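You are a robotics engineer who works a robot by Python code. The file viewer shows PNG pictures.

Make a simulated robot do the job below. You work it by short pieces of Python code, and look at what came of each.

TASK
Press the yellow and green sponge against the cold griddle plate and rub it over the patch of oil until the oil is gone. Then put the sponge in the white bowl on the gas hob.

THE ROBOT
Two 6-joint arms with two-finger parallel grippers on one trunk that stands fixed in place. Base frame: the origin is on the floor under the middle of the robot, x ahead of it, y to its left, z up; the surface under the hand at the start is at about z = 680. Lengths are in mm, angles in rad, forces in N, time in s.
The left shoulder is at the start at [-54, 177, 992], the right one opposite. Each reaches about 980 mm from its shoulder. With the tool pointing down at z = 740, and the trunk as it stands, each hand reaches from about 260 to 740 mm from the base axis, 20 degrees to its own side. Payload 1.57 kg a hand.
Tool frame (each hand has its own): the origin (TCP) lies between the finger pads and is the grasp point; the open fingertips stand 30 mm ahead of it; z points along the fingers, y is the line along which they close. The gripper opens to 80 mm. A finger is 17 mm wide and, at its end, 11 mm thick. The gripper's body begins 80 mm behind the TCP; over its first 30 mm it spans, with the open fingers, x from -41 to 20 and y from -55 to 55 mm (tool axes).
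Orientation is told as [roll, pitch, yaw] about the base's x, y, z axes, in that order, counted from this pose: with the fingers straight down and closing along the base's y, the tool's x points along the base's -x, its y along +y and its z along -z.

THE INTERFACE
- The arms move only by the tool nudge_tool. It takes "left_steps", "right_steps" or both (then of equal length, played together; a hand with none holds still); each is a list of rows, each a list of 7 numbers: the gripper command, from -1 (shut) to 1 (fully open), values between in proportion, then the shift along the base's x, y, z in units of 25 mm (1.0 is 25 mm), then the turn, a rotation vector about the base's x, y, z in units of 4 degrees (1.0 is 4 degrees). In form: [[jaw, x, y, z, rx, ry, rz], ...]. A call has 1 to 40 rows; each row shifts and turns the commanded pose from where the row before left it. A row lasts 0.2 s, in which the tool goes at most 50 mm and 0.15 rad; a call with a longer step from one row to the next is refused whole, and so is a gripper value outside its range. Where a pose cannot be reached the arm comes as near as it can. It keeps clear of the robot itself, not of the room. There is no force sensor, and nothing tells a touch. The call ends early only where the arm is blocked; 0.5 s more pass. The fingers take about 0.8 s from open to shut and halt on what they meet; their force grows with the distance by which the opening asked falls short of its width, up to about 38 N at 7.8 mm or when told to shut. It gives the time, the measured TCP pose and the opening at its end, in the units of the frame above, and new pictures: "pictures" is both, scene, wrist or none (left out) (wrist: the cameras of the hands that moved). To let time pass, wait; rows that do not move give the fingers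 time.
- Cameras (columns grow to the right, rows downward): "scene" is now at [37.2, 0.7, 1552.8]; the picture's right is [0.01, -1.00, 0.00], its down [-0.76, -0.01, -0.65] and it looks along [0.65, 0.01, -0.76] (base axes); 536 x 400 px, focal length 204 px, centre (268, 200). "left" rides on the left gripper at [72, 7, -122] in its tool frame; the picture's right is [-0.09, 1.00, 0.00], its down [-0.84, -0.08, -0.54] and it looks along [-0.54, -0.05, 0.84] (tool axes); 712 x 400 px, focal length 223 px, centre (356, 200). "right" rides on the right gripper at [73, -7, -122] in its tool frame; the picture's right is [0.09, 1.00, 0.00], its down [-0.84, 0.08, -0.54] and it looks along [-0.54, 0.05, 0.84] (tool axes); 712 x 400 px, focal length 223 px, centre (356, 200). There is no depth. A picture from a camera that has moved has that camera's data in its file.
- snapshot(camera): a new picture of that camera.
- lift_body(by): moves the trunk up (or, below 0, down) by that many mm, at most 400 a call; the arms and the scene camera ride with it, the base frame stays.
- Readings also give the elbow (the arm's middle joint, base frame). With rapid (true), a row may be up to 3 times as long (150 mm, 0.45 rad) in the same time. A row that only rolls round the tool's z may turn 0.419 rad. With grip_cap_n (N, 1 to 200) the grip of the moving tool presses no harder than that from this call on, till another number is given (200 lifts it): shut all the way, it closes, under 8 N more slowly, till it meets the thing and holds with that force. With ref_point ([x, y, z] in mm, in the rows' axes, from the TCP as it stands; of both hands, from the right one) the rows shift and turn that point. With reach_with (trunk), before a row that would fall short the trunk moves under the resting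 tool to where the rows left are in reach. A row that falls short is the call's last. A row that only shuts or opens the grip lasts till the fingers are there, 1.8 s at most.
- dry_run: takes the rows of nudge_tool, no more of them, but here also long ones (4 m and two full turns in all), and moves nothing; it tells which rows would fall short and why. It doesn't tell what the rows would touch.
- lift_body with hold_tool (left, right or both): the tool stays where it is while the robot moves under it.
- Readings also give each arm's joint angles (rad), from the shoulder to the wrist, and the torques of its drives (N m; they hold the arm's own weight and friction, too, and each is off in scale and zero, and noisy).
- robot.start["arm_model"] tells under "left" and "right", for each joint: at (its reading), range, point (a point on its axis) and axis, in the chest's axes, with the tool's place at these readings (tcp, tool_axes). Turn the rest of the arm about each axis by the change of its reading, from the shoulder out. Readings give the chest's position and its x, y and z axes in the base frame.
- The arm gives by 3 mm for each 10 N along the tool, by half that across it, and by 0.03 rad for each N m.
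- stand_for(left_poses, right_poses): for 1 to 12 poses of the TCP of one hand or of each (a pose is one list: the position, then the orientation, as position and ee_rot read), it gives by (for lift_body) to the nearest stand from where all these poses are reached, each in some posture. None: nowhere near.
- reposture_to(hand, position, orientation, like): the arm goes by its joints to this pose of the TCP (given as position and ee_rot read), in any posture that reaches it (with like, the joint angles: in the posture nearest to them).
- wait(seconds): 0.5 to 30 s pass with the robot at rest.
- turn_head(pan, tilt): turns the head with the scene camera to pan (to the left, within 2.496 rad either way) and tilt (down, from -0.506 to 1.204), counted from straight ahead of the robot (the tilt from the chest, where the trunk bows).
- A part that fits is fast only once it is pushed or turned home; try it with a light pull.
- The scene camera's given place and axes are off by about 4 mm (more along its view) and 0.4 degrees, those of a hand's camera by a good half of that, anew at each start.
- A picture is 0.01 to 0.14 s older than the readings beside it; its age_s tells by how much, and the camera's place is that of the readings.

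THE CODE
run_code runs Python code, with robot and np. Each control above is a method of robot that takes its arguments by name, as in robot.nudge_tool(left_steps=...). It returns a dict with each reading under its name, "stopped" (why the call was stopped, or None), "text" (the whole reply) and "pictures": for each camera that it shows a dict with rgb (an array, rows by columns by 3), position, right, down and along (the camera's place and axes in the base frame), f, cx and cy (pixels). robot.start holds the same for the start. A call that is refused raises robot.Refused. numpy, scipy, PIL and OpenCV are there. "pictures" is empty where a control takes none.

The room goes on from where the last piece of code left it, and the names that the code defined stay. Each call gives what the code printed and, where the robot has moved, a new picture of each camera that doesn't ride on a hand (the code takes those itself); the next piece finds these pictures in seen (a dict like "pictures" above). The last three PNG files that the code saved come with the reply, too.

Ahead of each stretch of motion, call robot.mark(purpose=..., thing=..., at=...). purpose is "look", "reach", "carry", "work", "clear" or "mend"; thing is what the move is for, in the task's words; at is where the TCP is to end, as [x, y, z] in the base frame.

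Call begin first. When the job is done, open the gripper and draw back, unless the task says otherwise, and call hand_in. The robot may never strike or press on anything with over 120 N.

Request:
begin()

```text
The code runs in /workdir/runs/start0.
t: 0.0
left_position: [405.5, 174.5, 1206.6]
left_ee_rot: [0.0, 0.0, 0.001]
left_finger_gap: 79.8
left_joint angles: [-0.007, 0.044, 0.0, 1.07, -0.002, 1.428, 0.007]
left_joint torques: [-0.01, -10.23, 0.27, -9.49, 0.03, -0.05, 0.01]
left_elbow: [7.8, 176.6, 1328.6]
right_position: [400.6, -100.4, 1198.3]
right_ee_rot: [0.0, 0.0, 0.001]
right_finger_gap: 80.0
right_joint angles: [-0.192, 0.044, 0.0, 1.103, -0.028, 1.431, 0.194]
right_joint torques: [-0.49, -12.7, -0.24, -10.94, -0.06, -0.13, -0.1]
right_elbow: [7.3, -175.6, 1332.7]
trunk travel left (down, up): [-275.0, 53.0]
chest position: [-83.4, 0.9, 995.8]
chest axes: [[0.9899, 0.0, -0.1418], [0.0, 1.0, 0.0], [0.1418, 0.0, 0.9899]]
head pan, tilt: [0.009, 0.862]
at 0 s; pictures: scene
```

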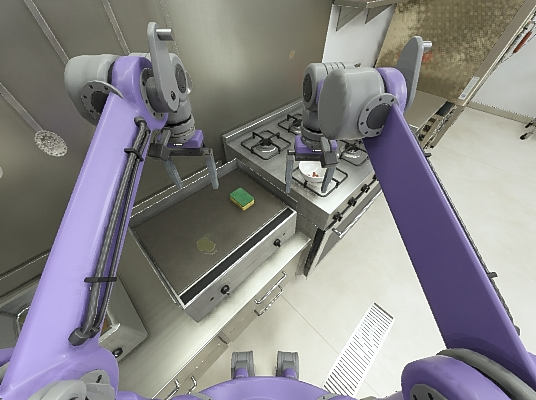

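```python
from PIL import Image
import cv2
print(robot.start.keys())
def save(p,name,s=2):
    im=Image.fromarray(p['rgb']); im=im.resize((im.width*s,im.height*s),Image.LANCZOS); im.save(name)
P0={}
for c in ['scene','left','right']:
    r=robot.snapshot(camera=c)
    p=r['pictures'][c]; P0[c]=p
    print(c,{k:v for k,v in p.items() if k!='rgb'})
    save(p,f'{c}0.png',2 if c!='scene' else 3)
print(robot.start['arm_model'])
```

```text
dict_keys(['stopped', 'text', 't', 'left_position', 'left_ee_rot', 'left_finger_gap', 'left_joint angles', 'left_joint torques', 'left_elbow', 'right_position', 'right_ee_rot', 'right_finger_gap', 'right_joint angles', 'right_joint torques', 'right_elbow', 'trunk travel left (down, up)', 'chest position', 'chest axes', 'head pan, tilt', 'pictures', 'arm_model'])
scene {'position': array([3.7200e+01, 7.0000e-01, 1.5528e+03]), 'right': array([ 0.0079, -1.    ,  0.    ]), 'down': array([-0.7592, -0.006 , -0.6508]), 'along': array([ 0.6508,  0.0052, -0.7593]), 'f': 204.2, 'cx': 268.0, 'cy': 200.0, 'age_s': 0.03}
left {'position': array([ 333.2,  179.5, 1328. ]), 'right': array([ 9.150e-02,  9.958e-01, -2.000e-04]), 'down': array([ 0.8365, -0.0768,  0.5425]), 'along': array([ 0.5402, -0.0498, -0.8401]), 'f': 222.8, 'cx': 356.0, 'cy': 200.0, 'age_s': 0.04}
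right {'position': array([ 329.1, -108. , 1319.6]), 'right': array([-9.220e-02,  9.957e-01, -1.000e-04]), 'down': array([0.8371, 0.0776, 0.5414]), 'along': array([ 0.5392,  0.0498, -0.8408]), 'f': 222.8, 'cx': 356.0, 'cy': 200.0, 'age_s': 0.034}
{'left': {'at': [-0.00646, 0.04311, 0.0, 1.07024, -0.00087, 1.42855, 0.00663], 'range': [[-2.25147, 2.25147], [-0.90757, 1.46608], [0.0, 0.0], [0.48869, 2.9147], [-2.86234, 2.86234], [-2.00713, 2.00713], [-3.00197, 3.00197]], 'point': [[30.0, 176.6, -161.9], [30.0, 176.6, 0.0], [34.4, 176.5, 102.9], [44.8, 176.5, 342.9], [322.7, 174.7, 494.9], [422.7, 174.0, 494.9], [431.9, 174.0, 430.6]], 'axis': [[0.0, 0.0, 1.0], [0.0, 0.0, 0.0], [0.0, 0.0, 0.0], [0.0, 0.0, 0.0], [-1.0, 0.0065, 0.0], [0.0065, 1.0, 0.001], [-0.1418, 0.0, 0.9899]], 'slides': [False, False, False, False, False, False, False], 'tcp': [453.9, 174.0, 277.2], 'tool_axes': [[-0.9899, 0.0, -0.1418], [0.0, 1.0, 0.0], [0.1418, 0.0, -0.9899]]}, 'right': {'at': [-0.19216, 0.04398, 0.0, 1.10235, -0.02723, 1.43082, 0.19408], 'range': [[-2.25147, 2.25147], [-0.90757, 1.46608], [0.0, 0.0], [0.48869, 2.9147], [-2.86234, 2.86234], [-2.00713, 2.00713], [-3.00197, 3.00197]], 'point': [[30.0, -176.6, -161.9], [30.0, -176.6, 0.0], [34.4, -175.7, 102.9], [44.8, -173.7, 342.9], [322.3, -119.7, 485.9], [420.4, -100.6, 485.9], [429.7, -100.6, 421.6]], 'axis': [[0.0, 0.0, -1.0], [0.0, 0.0, 0.0], [0.0, 0.0, 0.0], [0.0, 0.0, 0.0], [0.9816, 0.191, 0.0], [-0.1909, 0.9812, -0.0273], [0.1422, 0.0001, -0.9899]], 'slides': [False, False, False, False, False, False, False], 'tcp': [451.7, -100.6, 268.2], 'tool_axes': [[-0.9899, -0.0001, -0.1422], [-0.0001, 1.0, 0.0001], [0.1422, 0.0001, -0.9899]]}}
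at 0 s; pictures: scene0.png, left0.png, right0.png
```

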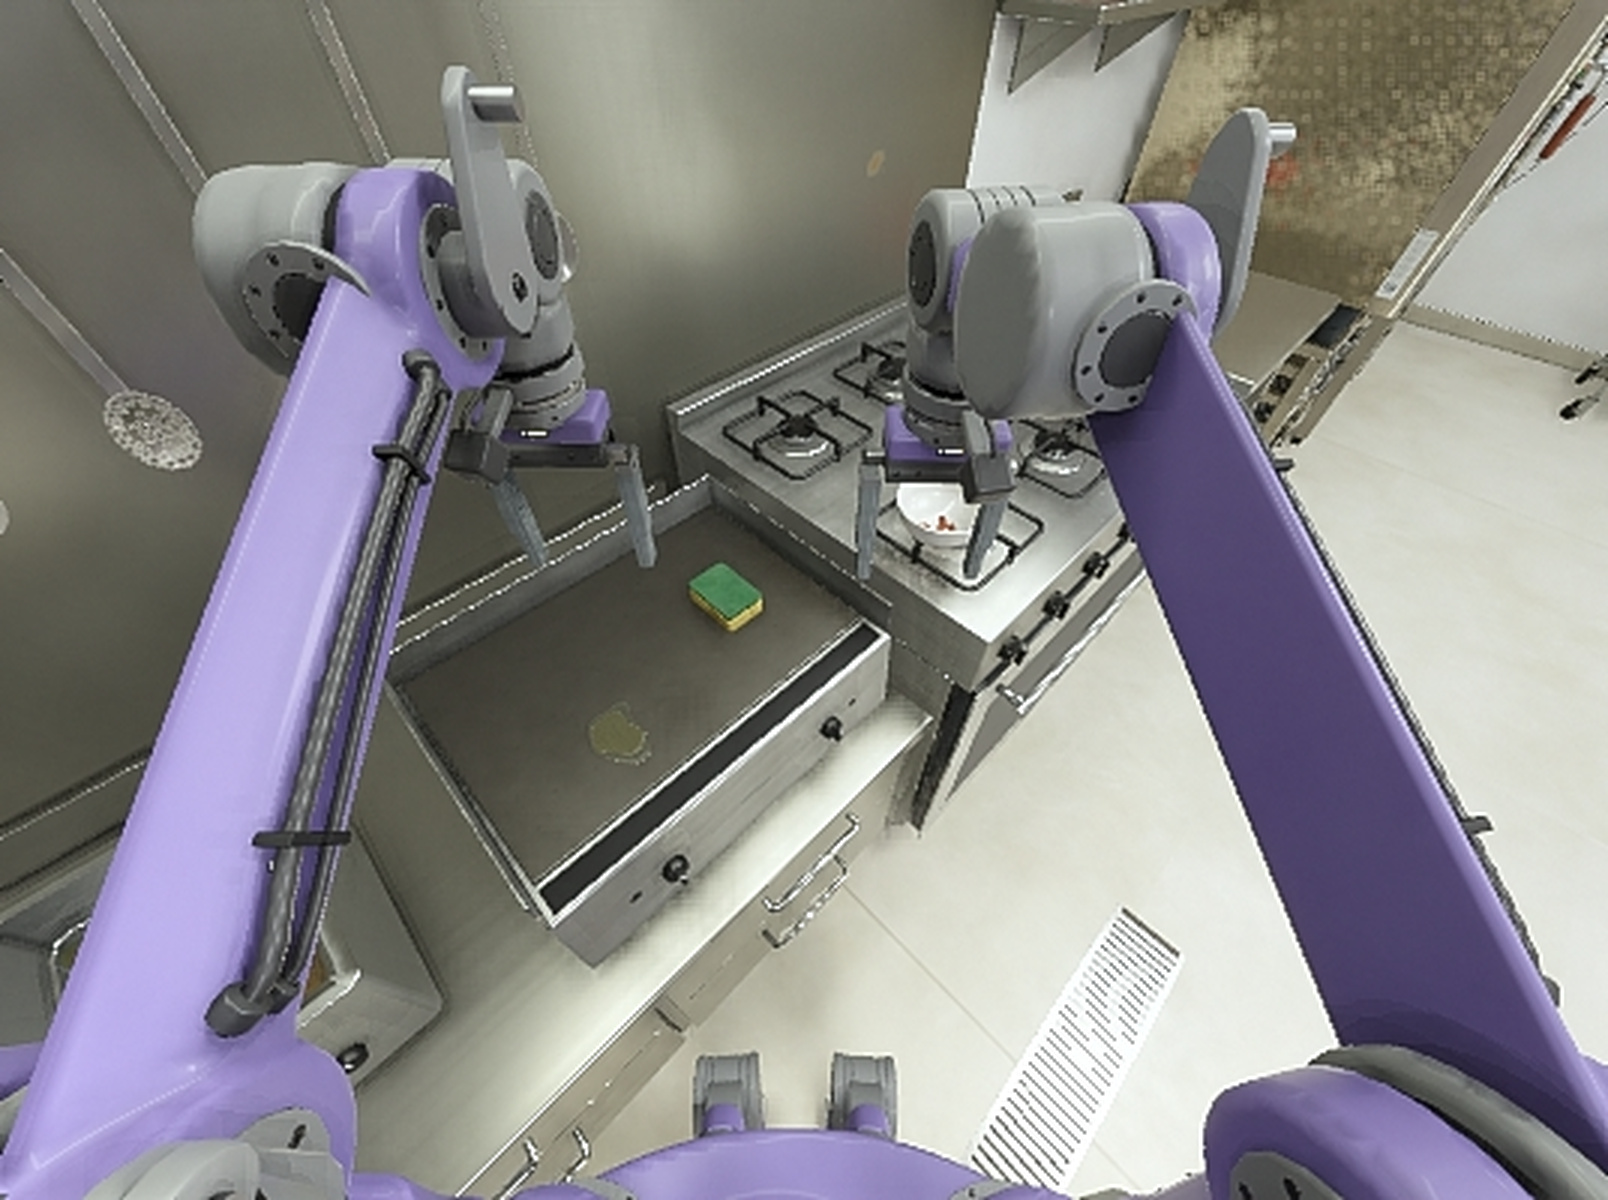

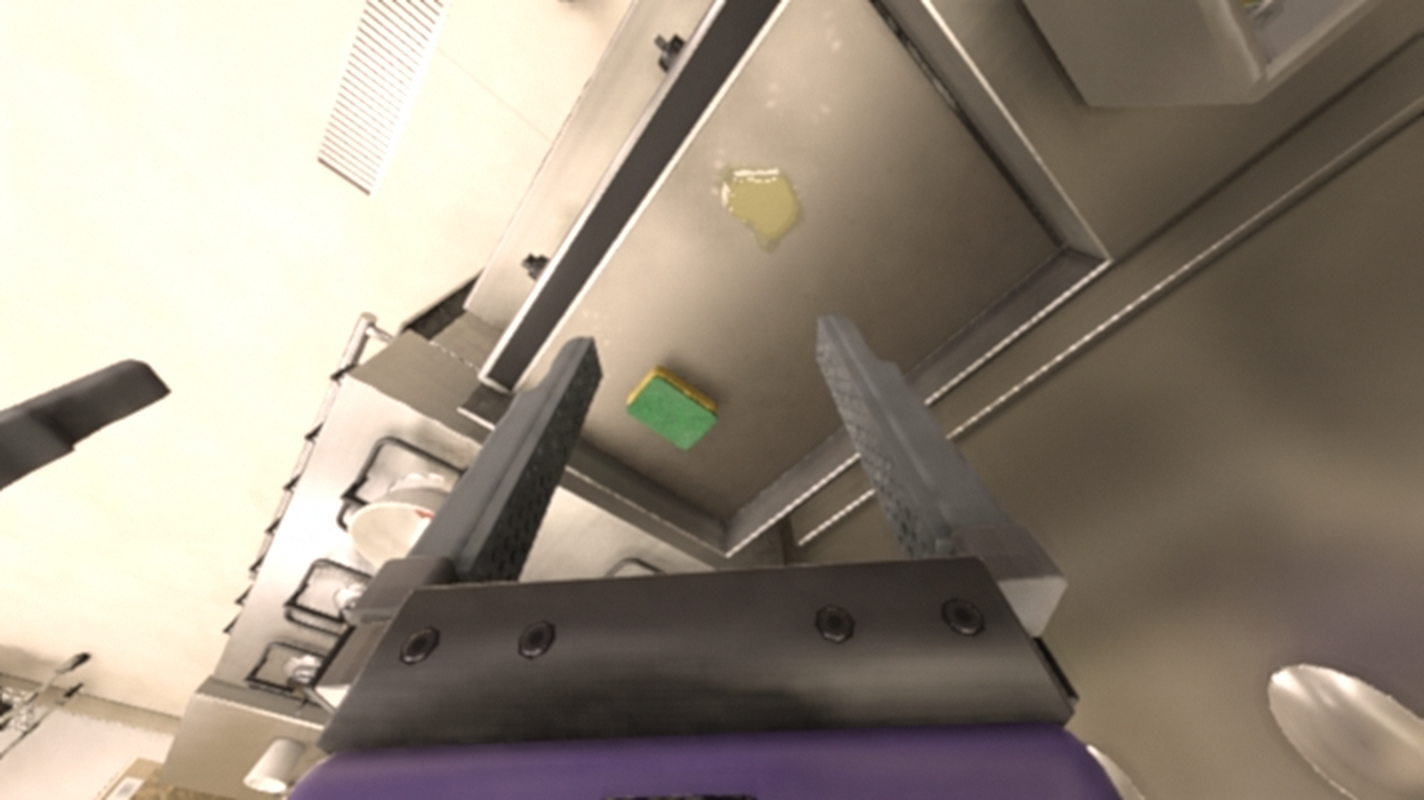

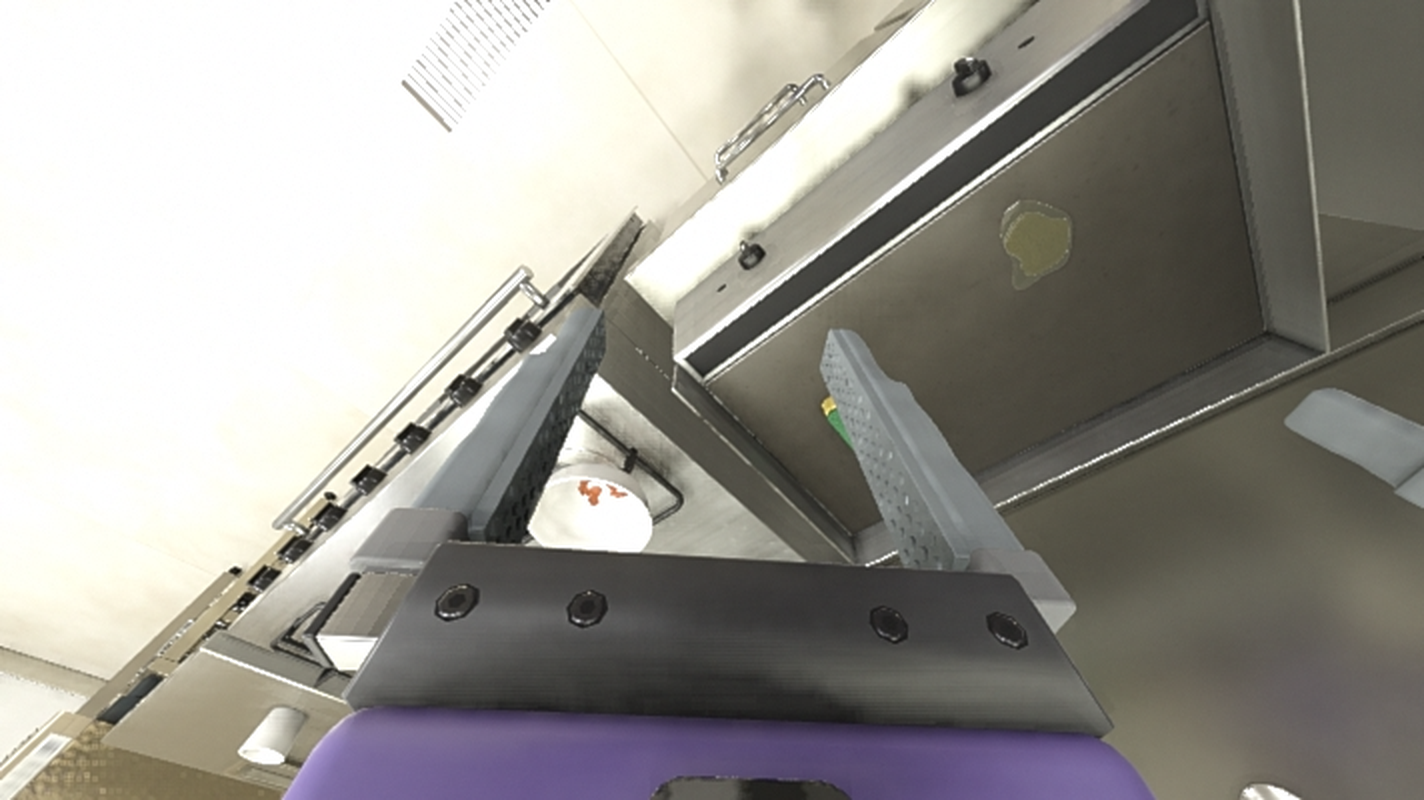

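```python
def crop(p,x0,y0,x1,y1,s,name=None,grid=10):
    im=Image.fromarray(p['rgb']).crop((x0,y0,x1,y1)).resize(((x1-x0)*s,(y1-y0)*s),Image.BICUBIC)
    a=np.array(im).copy()
    if grid:
        for x in range((x0//grid+1)*grid,x1,grid):
            X=int((x-x0+0.5)*s); cv2.line(a,(X,0),(X,8),(255,0,0),1); cv2.putText(a,str(x),(X-12,20),0,0.4,(255,0,0),1)
        for y in range((y0//grid+1)*grid,y1,grid):
            Y=int((y-y0+0.5)*s); cv2.line(a,(0,Y),(8,Y),(255,0,0),1); cv2.putText(a,str(y),(10,Y+4),0,0.4,(255,0,0),1)
    if name: Image.fromarray(a).save(name)
    return a
def ray(p,u,v):
    d=p['along']+p['right']*(u-p['cx'])/p['f']+p['down']*(v-p['cy'])/p['f']
    return np.array(p['position'],float),d/np.linalg.norm(d)
def tri(*obs):
    A=np.zeros((3,3));b=np.zeros(3);rs=[]
    for p,u,v in obs:
        o,d=ray(p,u,v);M=np.eye(3)-np.outer(d,d);A+=M;b+=M@o;rs.append((o,M))
    x=np.linalg.solve(A,b)
    return x.round(1),[round(float(np.linalg.norm(M@(x-o))),1) for o,M in rs]
def onz(p,u,v,z):
    o,d=ray(p,u,v);return o+d*(z-o[2])/d[2]
def proj(p,X):
    d=np.array(X,float)-p['position'];z=d@p['along']
    return np.array([p['cx']+p['f']*(d@p['right'])/z,p['cy']+p['f']*(d@p['down'])/z])
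crop(P0['scene'],180,150,350,270,8,'a.png')
crop(P0['left'],290,70,420,240,7,'b.png')
crop(P0['right'],250,80,560,290,4,'c.png')
```

```text
at 0 s; pictures: a.png, b.png, c.png
```

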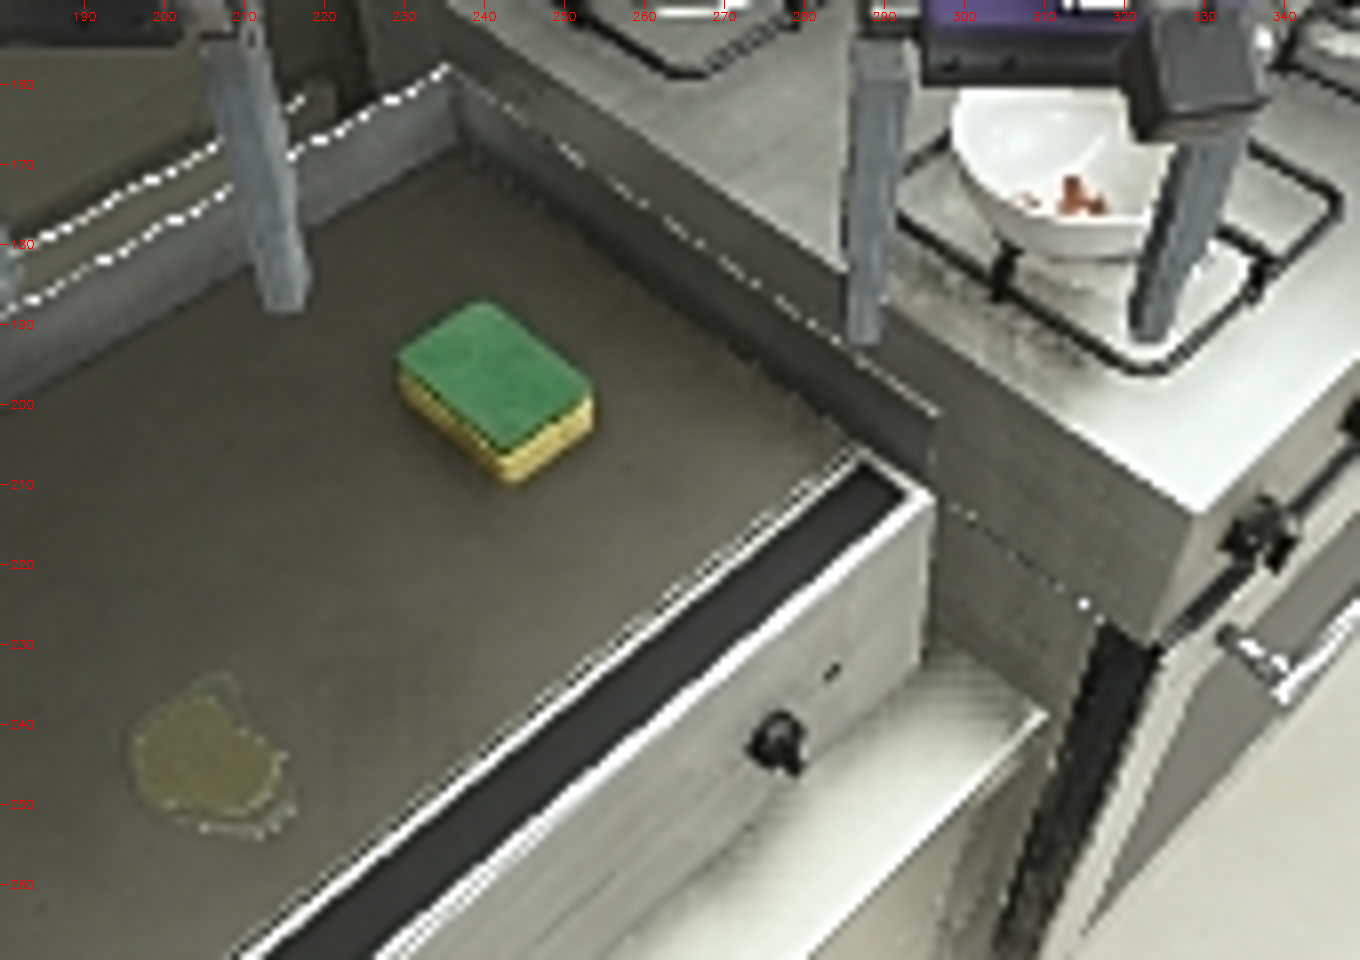

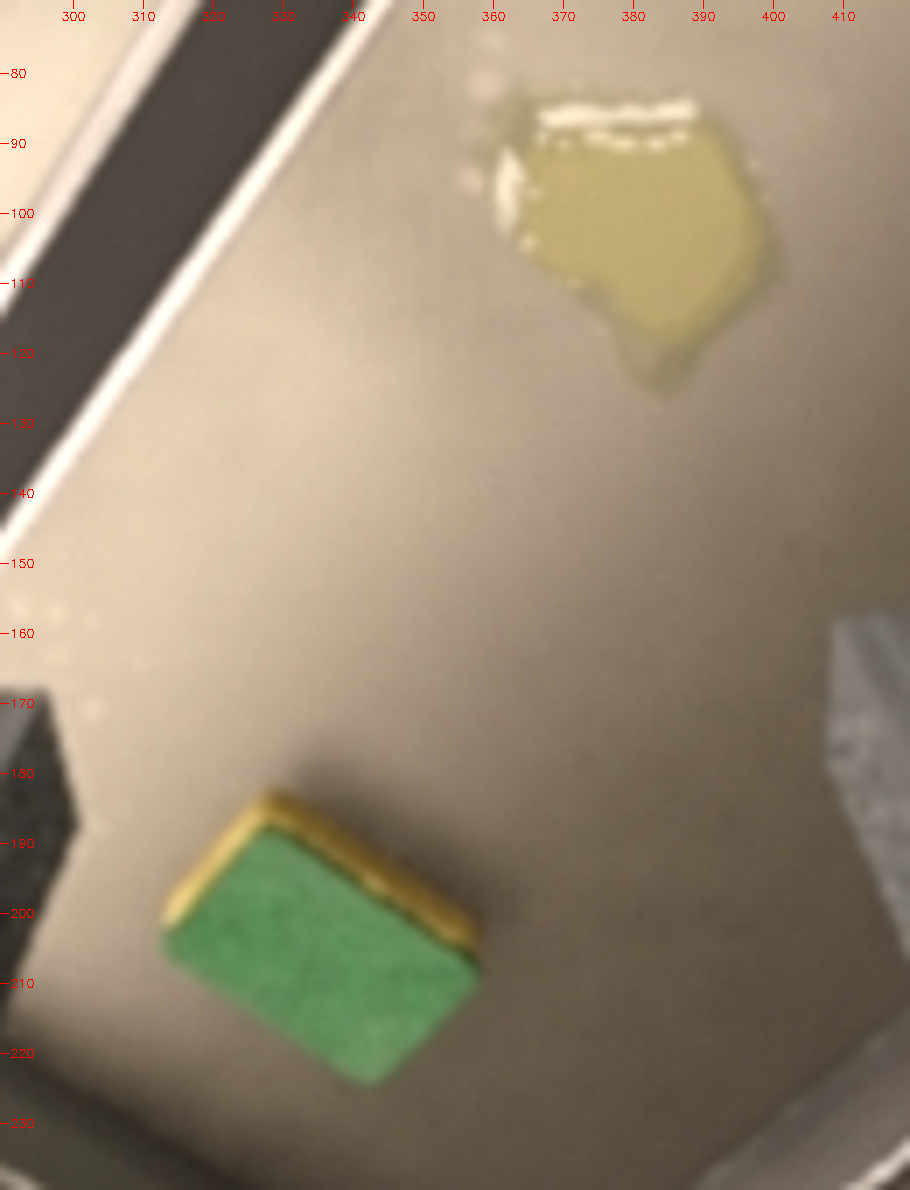

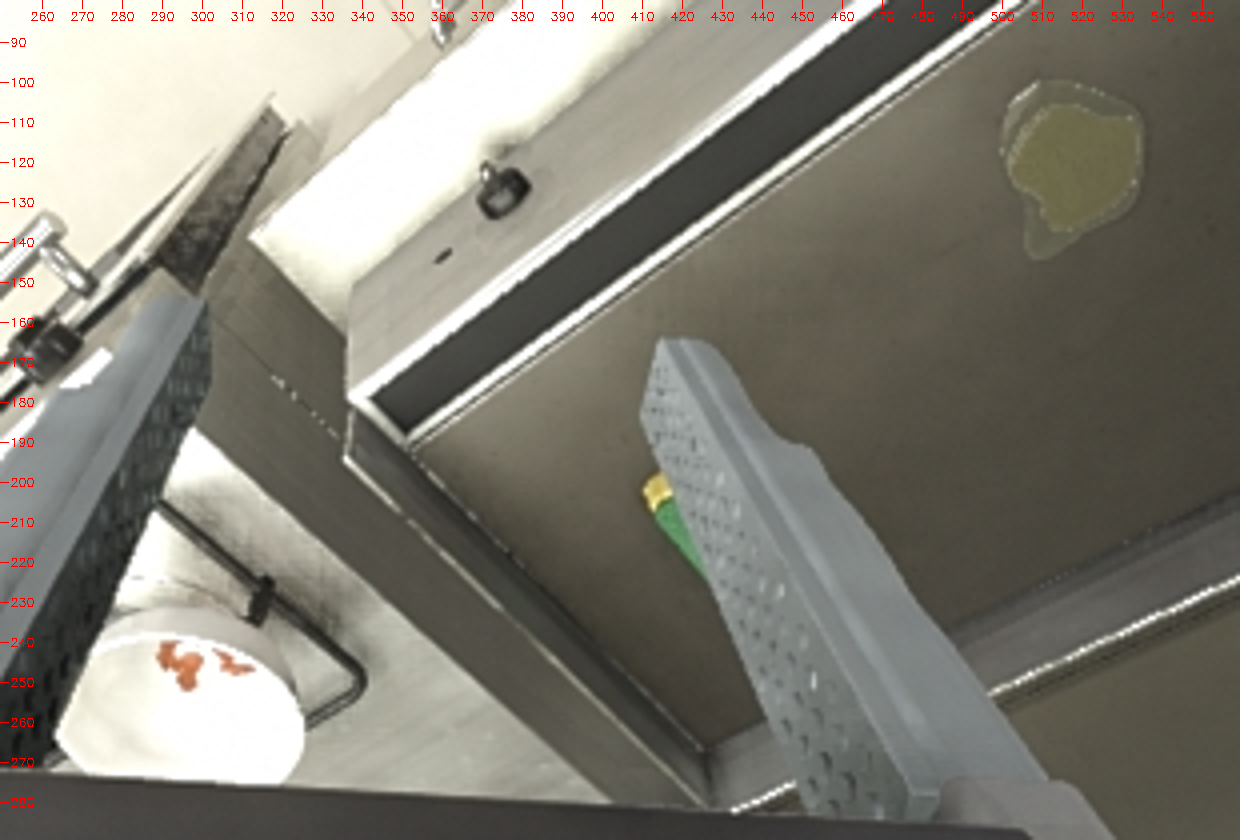

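```python
S,L,R=P0['scene'],P0['left'],P0['right']
s=lambda X,Y:(S,180+X/8,150+Y/8)
l=lambda X,Y:(L,290+X/7,70+Y/7)
r=lambda X,Y:(R,250+X/4,80+Y/4)
cs=[tri(s(505,455),l(270,822)),tri(s(597,388),l(157,940)),tri(s(483,297),l(372,1092)),tri(s(395,358),l(487,972))]
for c in cs: print('sponge',c)
print('oil tip',tri(s(226,675),l(668,396),r(1034,259)), tri(l(668,396),r(1034,259)))
print('oil centre',tri(s(205,755),l(648,222),r(1075,165)),tri(l(648,222),r(1075,165)))
print('plate far corner',tri(s(462,145),(L,727/2,522/2),r(708,750)))
print('guard far corner',tri(s(448,66),(L,728/2,555/2)))
print('front right corner',tri(s(935,497),(L,479/2,377/2),r(350,400)))
print('guard front right corner',tri(s(938,412),(L,459/2,409/2),r(345,459)))
print('plate back left',tri((L,1063/2,247/2),(R,1267/2,331/2)))
print('guard back left',tri((L,1112/2,262/2),(R,1328/2,352/2)))
print('hob corner',tri(s(1197,513),(L,349/2,374/2)))
print('stain',tri(s(1075,195),r(182,660)))
crop(P0['scene'],280,140,360,210,12,'a.png')
crop(P0['left'],160,205,250,300,10,'b.png')
crop(P0['right'],250,200,350,290,10,'c.png')
```

```text
sponge (array([558.5, 102.5, 909.4]), [6.4, 6.4])
sponge (array([597.3,  59.1, 914.2]), [4.1, 4.1])
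sponge (array([651.8, 122.1, 927.9]), [5.9, 5.9])
sponge (array([612. , 164. , 922.2]), [5.7, 5.7])
oil tip (array([458.7, 234. , 853.1]), [6.0, 5.8, 1.5]) (array([458.2, 228.7, 859.1]), [2.2, 2.2])
oil centre (array([409.3, 229.8, 859.8]), [8.5, 6.4, 3.5]) (array([409.3, 223.8, 863.2]), [2.3, 2.3])
plate far corner (array([844.5, 157.5, 864.8]), [5.5, 4.9, 2.7])
guard far corner (array([806.2, 156.4, 956.6]), [1.7, 1.7])
front right corner (array([ 574.7, -125.4,  854. ]), [7.7, 4.5, 3.6])
guard front right corner (array([ 579. , -121.8,  917.2]), [7.9, 4.5, 5.3])
plate back left (array([477.3, 523. , 863.8]), [2.8, 2.8])
guard back left (array([478.8, 536. , 912.5]), [3.9, 3.9])
hob corner (array([ 538. , -246.7,  889.7]), [4.8, 4.8])
stain (array([ 762.6, -221.5,  891.5]), [7.5, 7.5])
at 0 s; pictures: a.png, b.png, c.png
```

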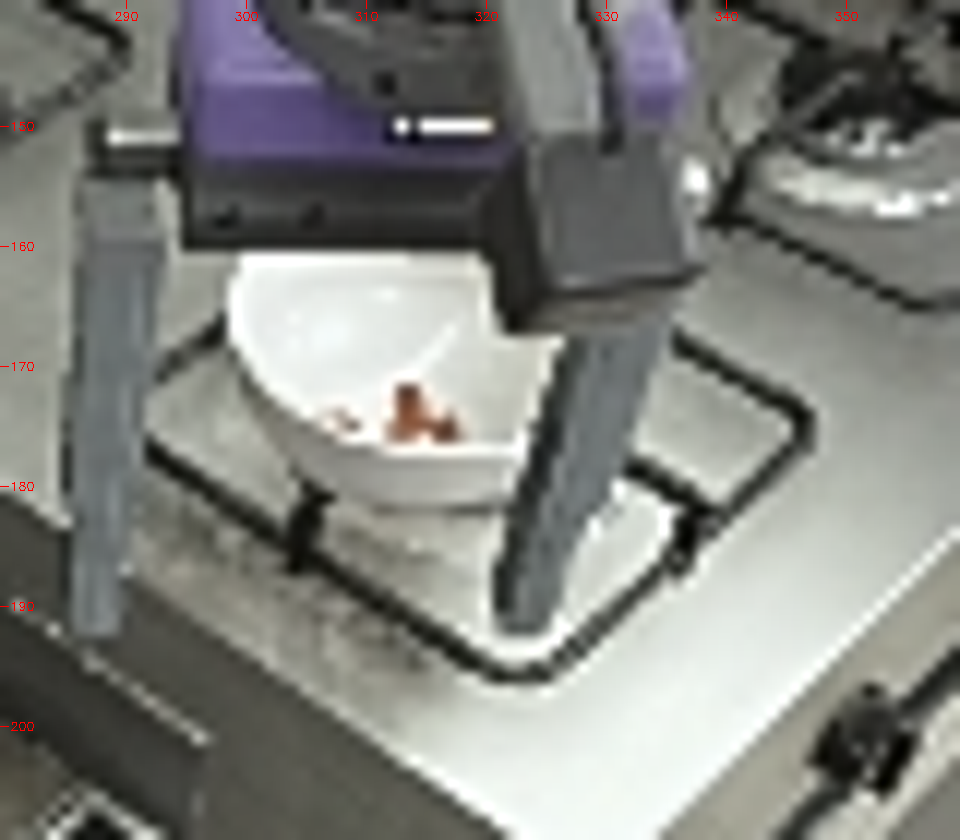

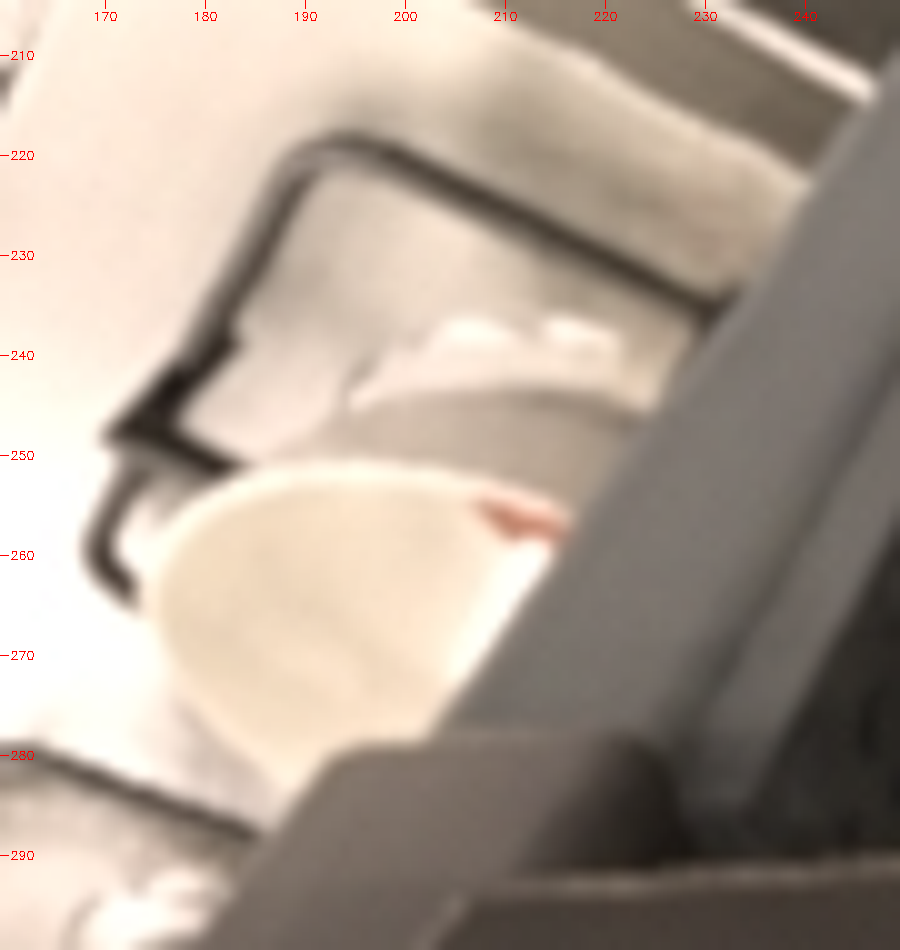

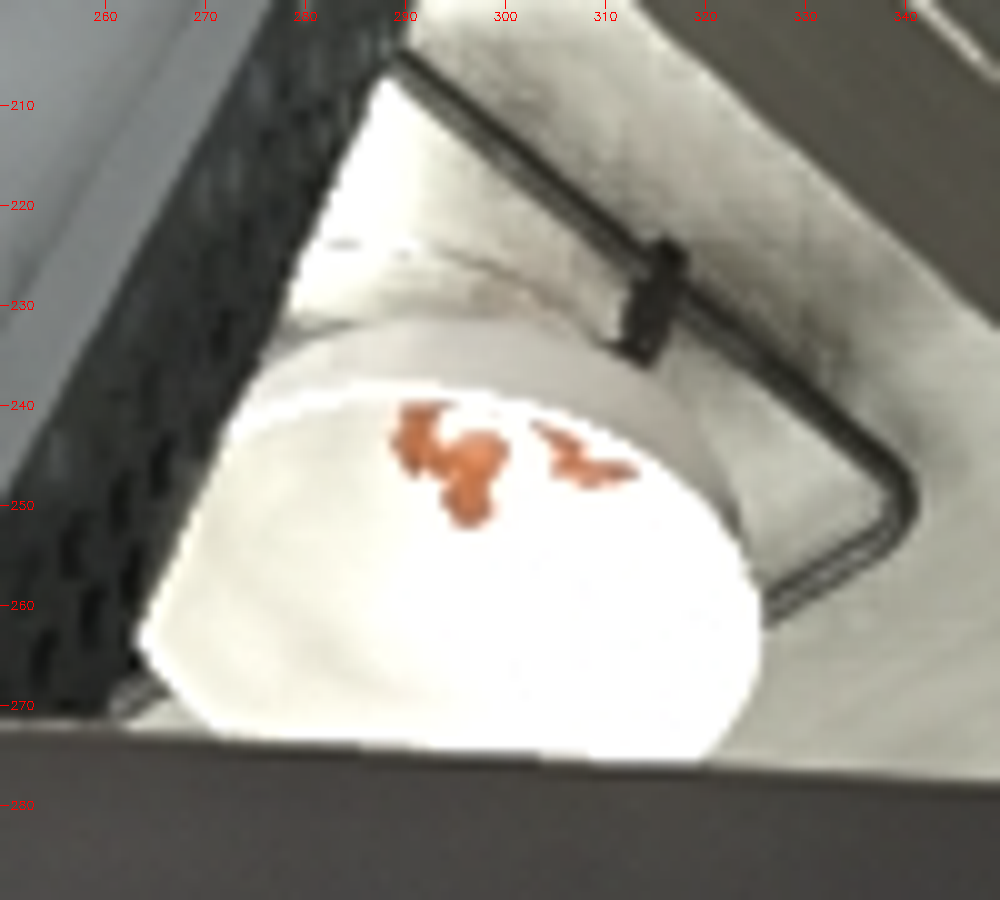

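```python
np.set_printoptions(suppress=True,precision=1,linewidth=150)
for z in (887,892,897):
  for nm,pts in (('S',[s(505,455),s(597,388),s(483,297),s(395,358)]),('L',[l(270,822),l(157,940),l(372,1092),l(487,972)])):
    c=np.array([onz(*p,z) for p in pts])
    e=[c[(i+1)%4]-c[i] for i in range(4)]
    print(z,nm,c.mean(0),[round(np.linalg.norm(x),1) for x in e],[round(np.degrees(np.arctan2(x[1],x[0])),1) for x in e])
print('bottom corner',onz(*l(272,786),862),onz(*s(512,488),862))
oilL=[(505,95),(600,88),(695,98),(750,150),(780,220),(785,275),(720,335),(690,385),(665,398),(625,370),(600,320),(530,265),(495,210),(492,130)]
oilR=[(1040,80),(1090,85),(1130,105),(1144,150),(1138,200),(1090,235),(1040,260),(1026,248),(1024,205),(1005,175),(1002,130),(1015,98)]
oL=np.array([onz(*l(*p),862) for p in oilL]);oR=np.array([onz(*r(*p),862) for p in oilR])
print(oL[:,:2].T,oR[:,:2].T,sep='\n')
# bowl rim
from scipy.optimize import least_squares
rimS=[(S,280+X/12,140+Y/12) for X,Y in [(228,300),(240,350),(280,400),(340,440),(420,455),(500,453),(235,265)]]
rimL=[(L,160+X/10,205+Y/10) for X,Y in [(142,600),(165,530),(240,478),(350,460),(470,475),(555,505),(175,690),(270,780)]]
rimR=[(R,250+X/10,200+Y/10) for X,Y in [(235,425),(300,393),(400,380),(520,393),(630,440),(720,520),(762,620),(745,710),(705,760),(140,645),(200,720)]]
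def res(q):
    return [np.linalg.norm(onz(*p,q[2])[:2]-q[:2])-q[3] for p in rimS+rimL+rimR]
f=least_squares(res,[720,-200,960,70]);print('bowl',f.x,f.fun)
for nm,rr in (('LR',rimL+rimR),('SR',rimS+rimR),('SL',rimS+rimL)):
    f=least_squares(lambda q:[np.linalg.norm(onz(*p,q[2])[:2]-q[:2])-q[3] for p in rr],[720,-200,960,70]);print(nm,f.x,f.fun)
# plate edges
for nm,p in (('front edge R',r(415,450)),('front edge R',r(1030,5)),('front L',l(0,560)),('front L',l(395,0)),('left corner',(R,1210/2,22/2))):
    print(nm,onz(*p,862))
```

```text
887 S [626.5 119.6 887. ] [np.float64(65.3), np.float64(96.2), np.float64(64.2), np.float64(94.7)] [np.float64(-44.4), np.float64(45.1), np.float64(137.0), np.float64(-135.6)]
887 L [633.  104.1 887. ] [np.float64(62.2), np.float64(97.5), np.float64(67.5), np.float64(92.6)] [np.float64(-47.3), np.float64(41.6), np.float64(137.0), np.float64(-135.2)]
892 S [622.1 118.7 892. ] [np.float64(64.8), np.float64(95.5), np.float64(63.8), np.float64(94.0)] [np.float64(-44.4), np.float64(45.1), np.float64(137.0), np.float64(-135.6)]
892 L [629.6 104.9 892. ] [np.float64(61.5), np.float64(96.4), np.float64(66.8), np.float64(91.6)] [np.float64(-47.3), np.float64(41.6), np.float64(137.0), np.float64(-135.2)]
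897 S [617.6 117.8 897. ] [np.float64(64.3), np.float64(94.8), np.float64(63.3), np.float64(93.3)] [np.float64(-44.4), np.float64(45.1), np.float64(137.0), np.float64(-135.6)]
897 L [626.2 105.8 897. ] [np.float64(60.8), np.float64(95.3), np.float64(66.0), np.float64(90.5)] [np.float64(-47.3), np.float64(41.6), np.float64(137.0), np.float64(-135.2)]
bottom corner [577.2  92.4 862. ] [566.8 107.2 862. ]
[[377.  377.7 382.3 396.3 414.6 429.2 443.8 457.1 460.2 451.1 436.6 420.  404.9 385. ]
 [186.9 212.1 237.2 251.9 260.3 261.9 243.7 234.9 227.6 216.2 209.5 190.6 182.  182.8]]
[[371.2 371.1 377.9 397.1 420.7 440.1 455.3 449.8 428.4 415.  394.5 380. ]
 [188.9 213.6 237.1 254.7 264.6 249.2 229.6 219.3 208.1 191.8 180.9 180.7]]
bowl [ 719.3 -203.2  983.8   71.5] [ 4.7  6.   7.7 10.   6.1  3.1  4.3 -1.7 -3.7 -4.7 -5.3 -5.9 -6.9  1.3  4.8 -0.4  1.2  1.   0.8 -1.2 -3.9 -5.8 -6.  -5.4  0.7 -0.7]
LR [ 718.4 -205.8  984.8   68.9] [-2.5 -3.6 -3.3 -2.4 -1.7 -1.9  0.1  3.9  0.5  2.7  3.3  4.   2.9  1.  -0.5 -1.  -0.8  0.3 -0.8]
SR [ 795.2 -225.1  916.6   83.3] [ 0.2  0.1  0.9  2.8 -1.5 -4.2  1.1 -1.4  0.9  1.3  2.   0.8 -0.9 -1.8 -1.2 -0.4  0.9  0.4]
SL [ 708.2 -192.6  994.1   69.4] [-1.5  0.6  3.9  8.1  6.6  6.2 -1.8 -2.3 -3.9 -4.5 -4.7 -5.  -5.8  0.4  3.6]
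front edge R [601.8 -88.2 862. ]
front edge R [341.4 169.7 862. ]
front L [490.8  20.8 862. ]
front L [352.6 160.3 862. ]
left corner [232.7 278.  862. ]
at 0 s; pictures: none, as the robot has not moved
```

```python
from scipy.spatial.transform import Rotation as Rot
y44=np.radians(44)
sp=[628,108,902,0,0,y44]; oil=[412,222,898,0,0,y44]
for h in ('left','right'):
    for nm,ps in (('sponge',[sp]),('oil',[oil]),('bowl',[[719,-203,975,0,0,0]]),('bowl hi',[[719,-203,1050,0,0,0]]),('all',[sp,oil,[719,-203,975,0,0,0],[719,-203,1050,0,0,0]])):
        try:
            r_=robot.stand_for(**{h+'_poses':ps}); print(h,nm,r_['text'])
        except Exception as e: print(h,nm,'ERR',e)
```

```text
left sponge by: 0.0
left oil by: 0.0
left bowl by: None
left bowl hi by: None
left all by: None
right sponge by: None
right oil by: 0.0
right bowl by: None
right bowl hi by: None
right all by: None
at 0 s; pictures: scene
```

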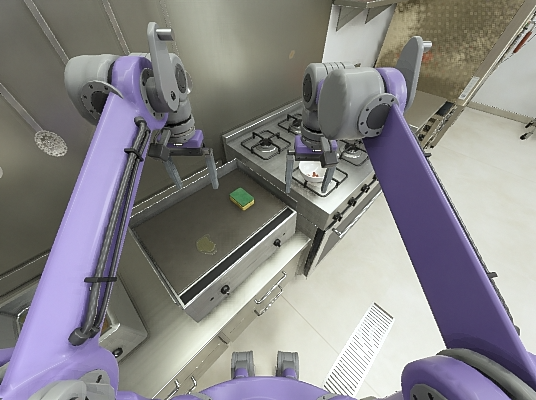

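```python
for h in ('right','left'):
  for tilt in (10,15,20,25,30,40):
    t=-np.radians(tilt); out=[]
    yb=np.radians(0 if h=='right' else -25)
    for nm,ps in (('sponge',[[628,108,902,0,t,y44]]),('sp hi',[[620,100,970,0,t,y44]]),('oil',[[412,222,898,0,t,y44]]),('bowl',[[719,-203,975,0,t,yb]]),('bowl hi',[[719,-203,1050,0,t,yb]]),('bowl far',[[740,-210,1030,0,t,yb]])):
        r_=robot.stand_for(**{h+'_poses':ps}); out.append((nm,r_['by']))
    print(h,tilt,out)
```

```text
right 10 [('sponge', 0.0), ('sp hi', 0.0), ('oil', 0.0), ('bowl', None), ('bowl hi', None), ('bowl far', None)]
right 15 [('sponge', 0.0), ('sp hi', 0.0), ('oil', 0.0), ('bowl', None), ('bowl hi', None), ('bowl far', None)]
right 20 [('sponge', 0.0), ('sp hi', 0.0), ('oil', 0.0), ('bowl', None), ('bowl hi', None), ('bowl far', None)]
right 25 [('sponge', 0.0), ('sp hi', 0.0), ('oil', 0.0), ('bowl', 0.0), ('bowl hi', None), ('bowl far', None)]
right 30 [('sponge', 0.0), ('sp hi', 0.0), ('oil', 0.0), ('bowl', 0.0), ('bowl hi', 0.0), ('bowl far', None)]
right 40 [('sponge', 0.0), ('sp hi', 0.0), ('oil', 0.0), ('bowl', 0.0), ('bowl hi', 0.0), ('bowl far', 0.0)]
left 10 [('sponge', 0.0), ('sp hi', 0.0), ('oil', 0.0), ('bowl', None), ('bowl hi', None), ('bowl far', None)]
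left 15 [('sponge', 0.0), ('sp hi', 0.0), ('oil', 0.0), ('bowl', None), ('bowl hi', None), ('bowl far', None)]
left 20 [('sponge', 0.0), ('sp hi', 0.0), ('oil', 0.0), ('bowl', None), ('bowl hi', None), ('bowl far', None)]
left 25 [('sponge', 0.0), ('sp hi', 0.0), ('oil', 0.0), ('bowl', None), ('bowl hi', None), ('bowl far', None)]
left 30 [('sponge', 0.0), ('sp hi', 0.0), ('oil', 0.0), ('bowl', None), ('bowl hi', None), ('bowl far', None)]
left 40 [('sponge', 0.0), ('sp hi', 0.0), ('oil', 0.0), ('bowl', None), ('bowl hi', None), ('bowl far', None)]
at 0 s; pictures: scene
```

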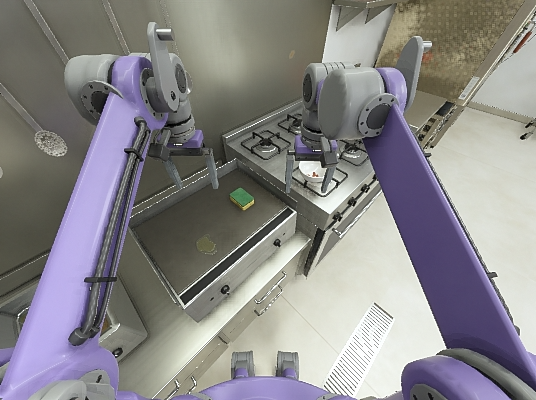

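```python
def overlay(p,pts,box,sc,name):
    a=crop(p,*box,sc)
    for X in pts:
        u,v=proj(p,X); cv2.circle(a,(int((u-box[0])*sc),int((v-box[1])*sc)),2,(255,0,255),-1)
    Image.fromarray(a).save(name)
tips=[]
for c in (robot.start['left_position'],robot.start['right_position']):
    for sy in (-1,1):
        for dy in (40,51):
            for dx in (-8.5,8.5):
                tips.append(np.array(c)+[dx,sy*dy,-30])
overlay(S,tips,(160,150,340,205),8,'a.png')
crop(S,120,200,300,330,7,'b.png')
crop(R,470,0,680,200,5,'c.png')
```

```text
at 0 s; pictures: a.png, b.png, c.png
```

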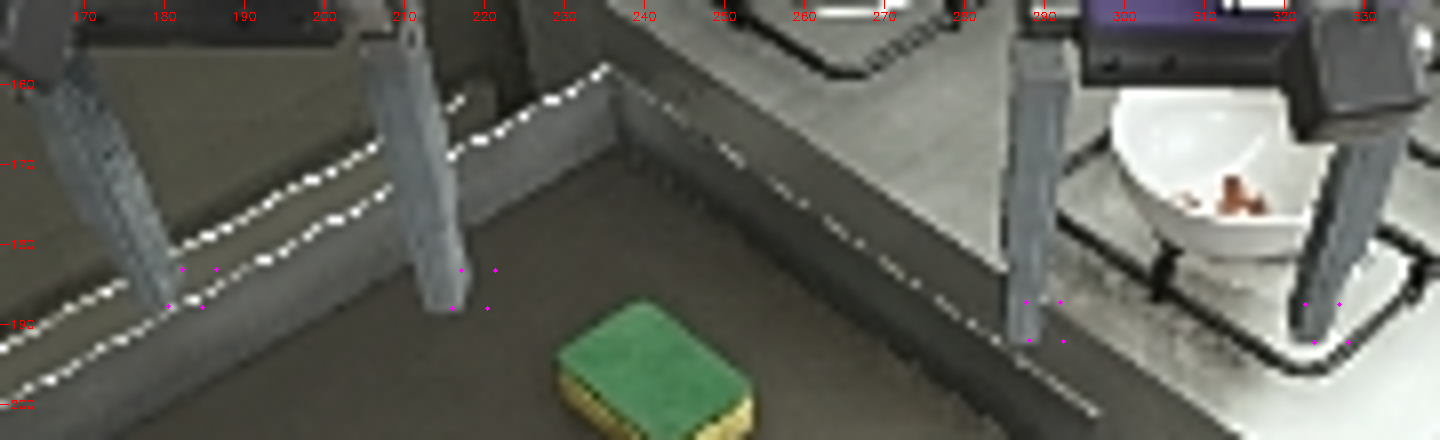

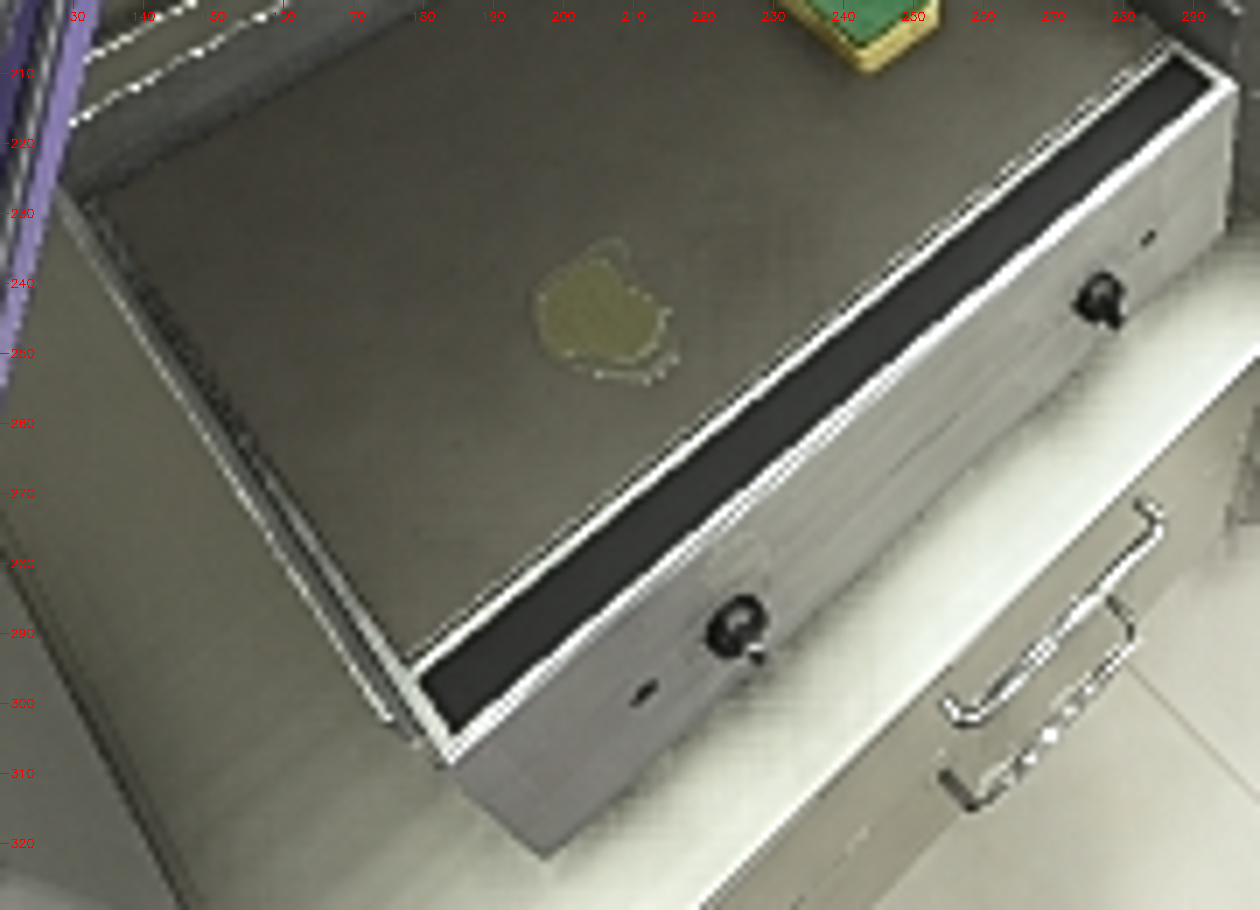

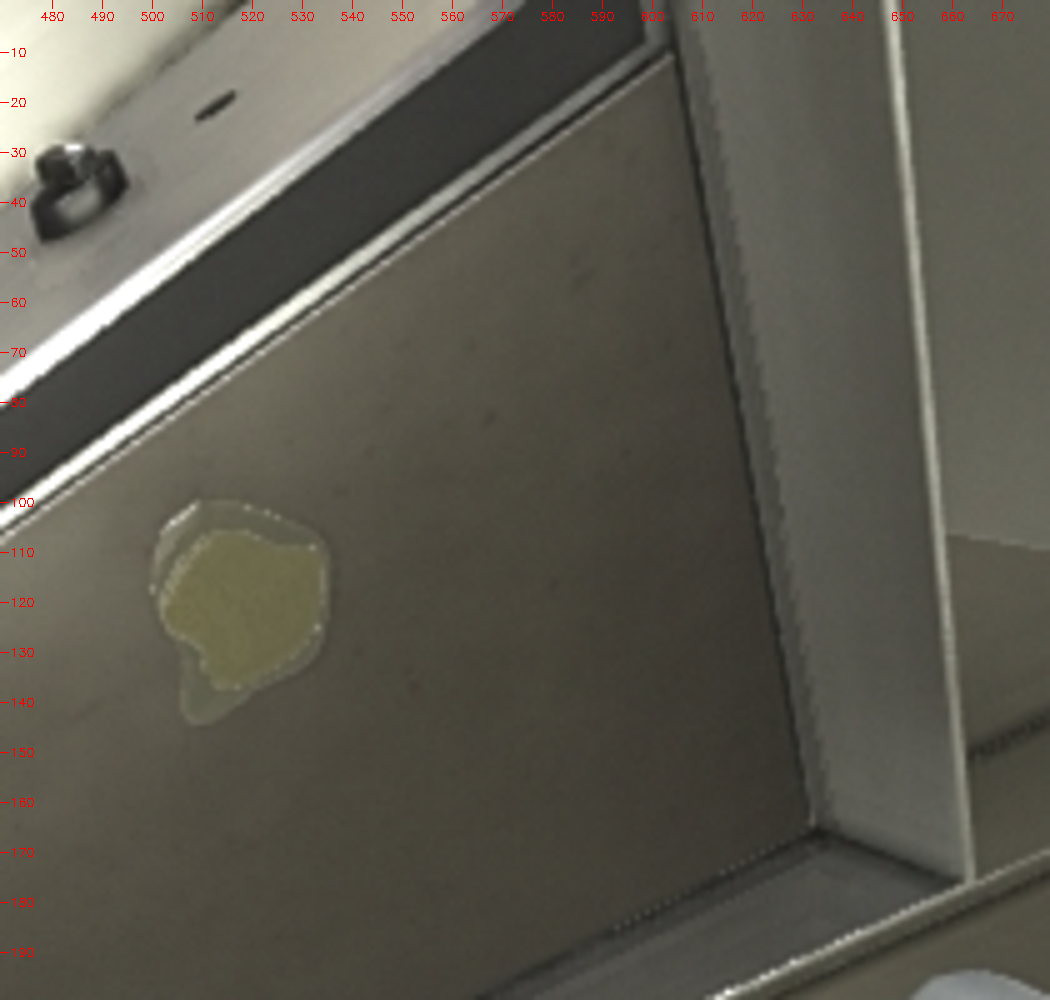

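```python
def adj(p,q):
    # q: rot (rad, camera axes), shift (mm, camera axes)
    M=np.array([p['right'],p['down'],p['along']]).T
    M2=M@Rot.from_rotvec(q[:3]).as_matrix()
    d=dict(p); d['right'],d['down'],d['along']=M2.T; d['position']=p['position']+M@q[3:6]; return d
s2=lambda X,Y:('S',120+X/7,200+Y/7)
r2=lambda X,Y:('R',470+X/5,Y/5)
sS=lambda X,Y:('S',180+X/8,150+Y/8)
lL=lambda X,Y:('L',290+X/7,70+Y/7)
rR=lambda X,Y:('R',250+X/4,80+Y/4)
feat={'oiltip':[sS(226,675),lL(668,396),r2(197,724)],
'farcorner':[sS(462,145),('L',727/2,522/2),rR(708,750)],
'guardfar':[sS(448,66),('L',728/2,555/2)],
'frontright':[sS(935,497),('L',479/2,377/2),rR(350,400)],
'guardfr':[sS(938,412),('L',459/2,409/2),rR(345,459)],
'backleft':[('L',1063/2,247/2),r2(815,826)],
'guardbl':[('L',1112/2,262/2),r2(972,882)],
'hob':[sS(1197,513),('L',349/2,374/2)],
'led1':[s2(1148,237),rR(443,257)],
'led2':[s2(644,692),r2(216,107)],
'fl':[s2(410,657),r2(673,52)],
'counter':[sS(1045,715),('L',465/2,306/2),rR(250,236)],
'drain1':[('S',1123/3,906/3),('L',372/2,195/2),('R',451/2,131/2)],
'drain2':[('S',1182/3,953/3),('L',318/2,159/2),('R',401/2,83/2)],
}
known=[(np.array([405.5-8.5,174.5-45.5,1176.6]),('S',160+443/8,150+312/8)),(np.array([400.6-8.5,-100.4+45.5,1168.3]),('S',160+1023/8,150+343/8)),(np.array([400.6-8.5,-100.4-45.5,1168.3]),('S',160+1308/8,150+343/8))]
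C0={'S':S,'L':L,'R':R}
names=list(feat)
X0=np.array([tri(*[(C0[c],u,v) for c,u,v in feat[n]])[0] for n in names])
spS=[sS(505,455),sS(597,388),sS(483,297),sS(395,358)];spL=[lL(270,822),lL(157,940),lL(372,1092),lL(487,972)]
key=lambda p:'S' if p is S else 'L' if p is L else 'R'
rim=[(key(p),u,v) for p,u,v in rimS+rimL+rimR]
def unpack(x):
    C={k:adj(C0[k],x[6*i:6*i+6]) for i,k in enumerate('SLR')}
    return C,x[18:22],x[22:].reshape(-1,3)
def res(x):
    C,b,X=unpack(x);o=[]
    o+=list(x[0:3]/0.007)+list(x[3:6]/4)+list(x[6:9]/0.004)+list(x[9:12]/2.4)+list(x[12:15]/0.004)+list(x[15:18]/2.4)
    for n,Xp in zip(names,X):
        for c,u,v in feat[n]: o+=list((proj(C[c],Xp)-[u,v])/0.6)
    for Xp,(c,u,v) in known: o+=list((proj(C[c],Xp)-[u,v])/0.6)
    for c,u,v in rim: o.append((np.linalg.norm(onz(C[c],u,v,b[2])[:2]-b[:2])-b[3])/3)
    zs=[X[names.index(n),2] for n in ('oiltip','farcorner','backleft','fl')]
    o+=list((np.array(zs)-np.mean(zs))/1.5)
    o+=[X[names.index('drain1'),2]/4,X[names.index('drain2'),2]/4]
    return np.array(o)
f=least_squares(res,np.r_[np.zeros(18),719,-203,984,70,X0.ravel()],loss='soft_l1',x_scale='jac')
C,b,X=unpack(f.x);Q=f.x[:18].reshape(3,6)
print(np.degrees(Q[:,:3]).round(2).tolist(),Q[:,3:]);print('bowl',b);print(np.sqrt(np.mean(f.fun**2)),abs(f.fun).max())
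for n,x in zip(names,X):print(n,x)
for z in (885,890,895):
  for pts in (spS,spL):
    c=np.array([onz(C[k],u,v,z) for k,u,v in pts]);e=[c[(i+1)%4]-c[i] for i in range(4)]
    print(z,c.mean(0),np.array([np.linalg.norm(x) for x in e]),np.array([np.degrees(np.arctan2(x[1],x[0])) for x in e]))
```

```text
[[0.06, 0.42, -0.08], [0.19, 0.04, 0.01], [-0.04, -0.01, 0.19]] [[ 3.7 -0.4 -0. ]
 [-0.1 -2.9  0.5]
 [ 0.1 -0.5  0.7]]
bowl [ 723.2 -208.2  977.6   70.6]
0.3914315079718024 1.2045128495149537
oiltip [455.7 228.7 861.3]
farcorner [846.4 155.1 861.6]
guardfar [850.7 154.7 918.4]
frontright [ 575.4 -129.1  851.3]
guardfr [ 581.  -126.8  912.2]
backleft [476.6 524.4 861.5]
guardbl [477.5 534.2 914.2]
hob [ 543.7 -259.8  877.3]
led1 [515.1 -78.  766.2]
led2 [244.7 193.2 765.4]
fl [233.3 278.4 861.5]
counter [ 540.  -214.2  681.3]
drain1 [ 429.9 -760.3    0.3]
drain2 [ 335.7 -858.7   -0.1]
885 [629.9 109.7 885. ] [65.7 96.3 64.6 94.7] [ -44.4   45.   137.  -135.7]
885 [628.7 104.8 885. ] [61.9 97.2 67.2 92.4] [ -47.3   41.7  136.9 -135.2]
890 [625.4 108.8 890. ] [65.2 95.5 64.1 94. ] [ -44.4   45.   137.  -135.7]
890 [625.3 105.7 890. ] [61.2 96.1 66.5 91.3] [ -47.3   41.7  136.9 -135.2]
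895 [621. 108. 895.] [64.7 94.8 63.6 93.3] [ -44.4   45.   137.  -135.7]
895 [621.9 106.5 895. ] [60.5 95.  65.7 90.3] [ -47.3   41.7  136.9 -135.2]
at 0 s; pictures: none, as the robot has not moved
```

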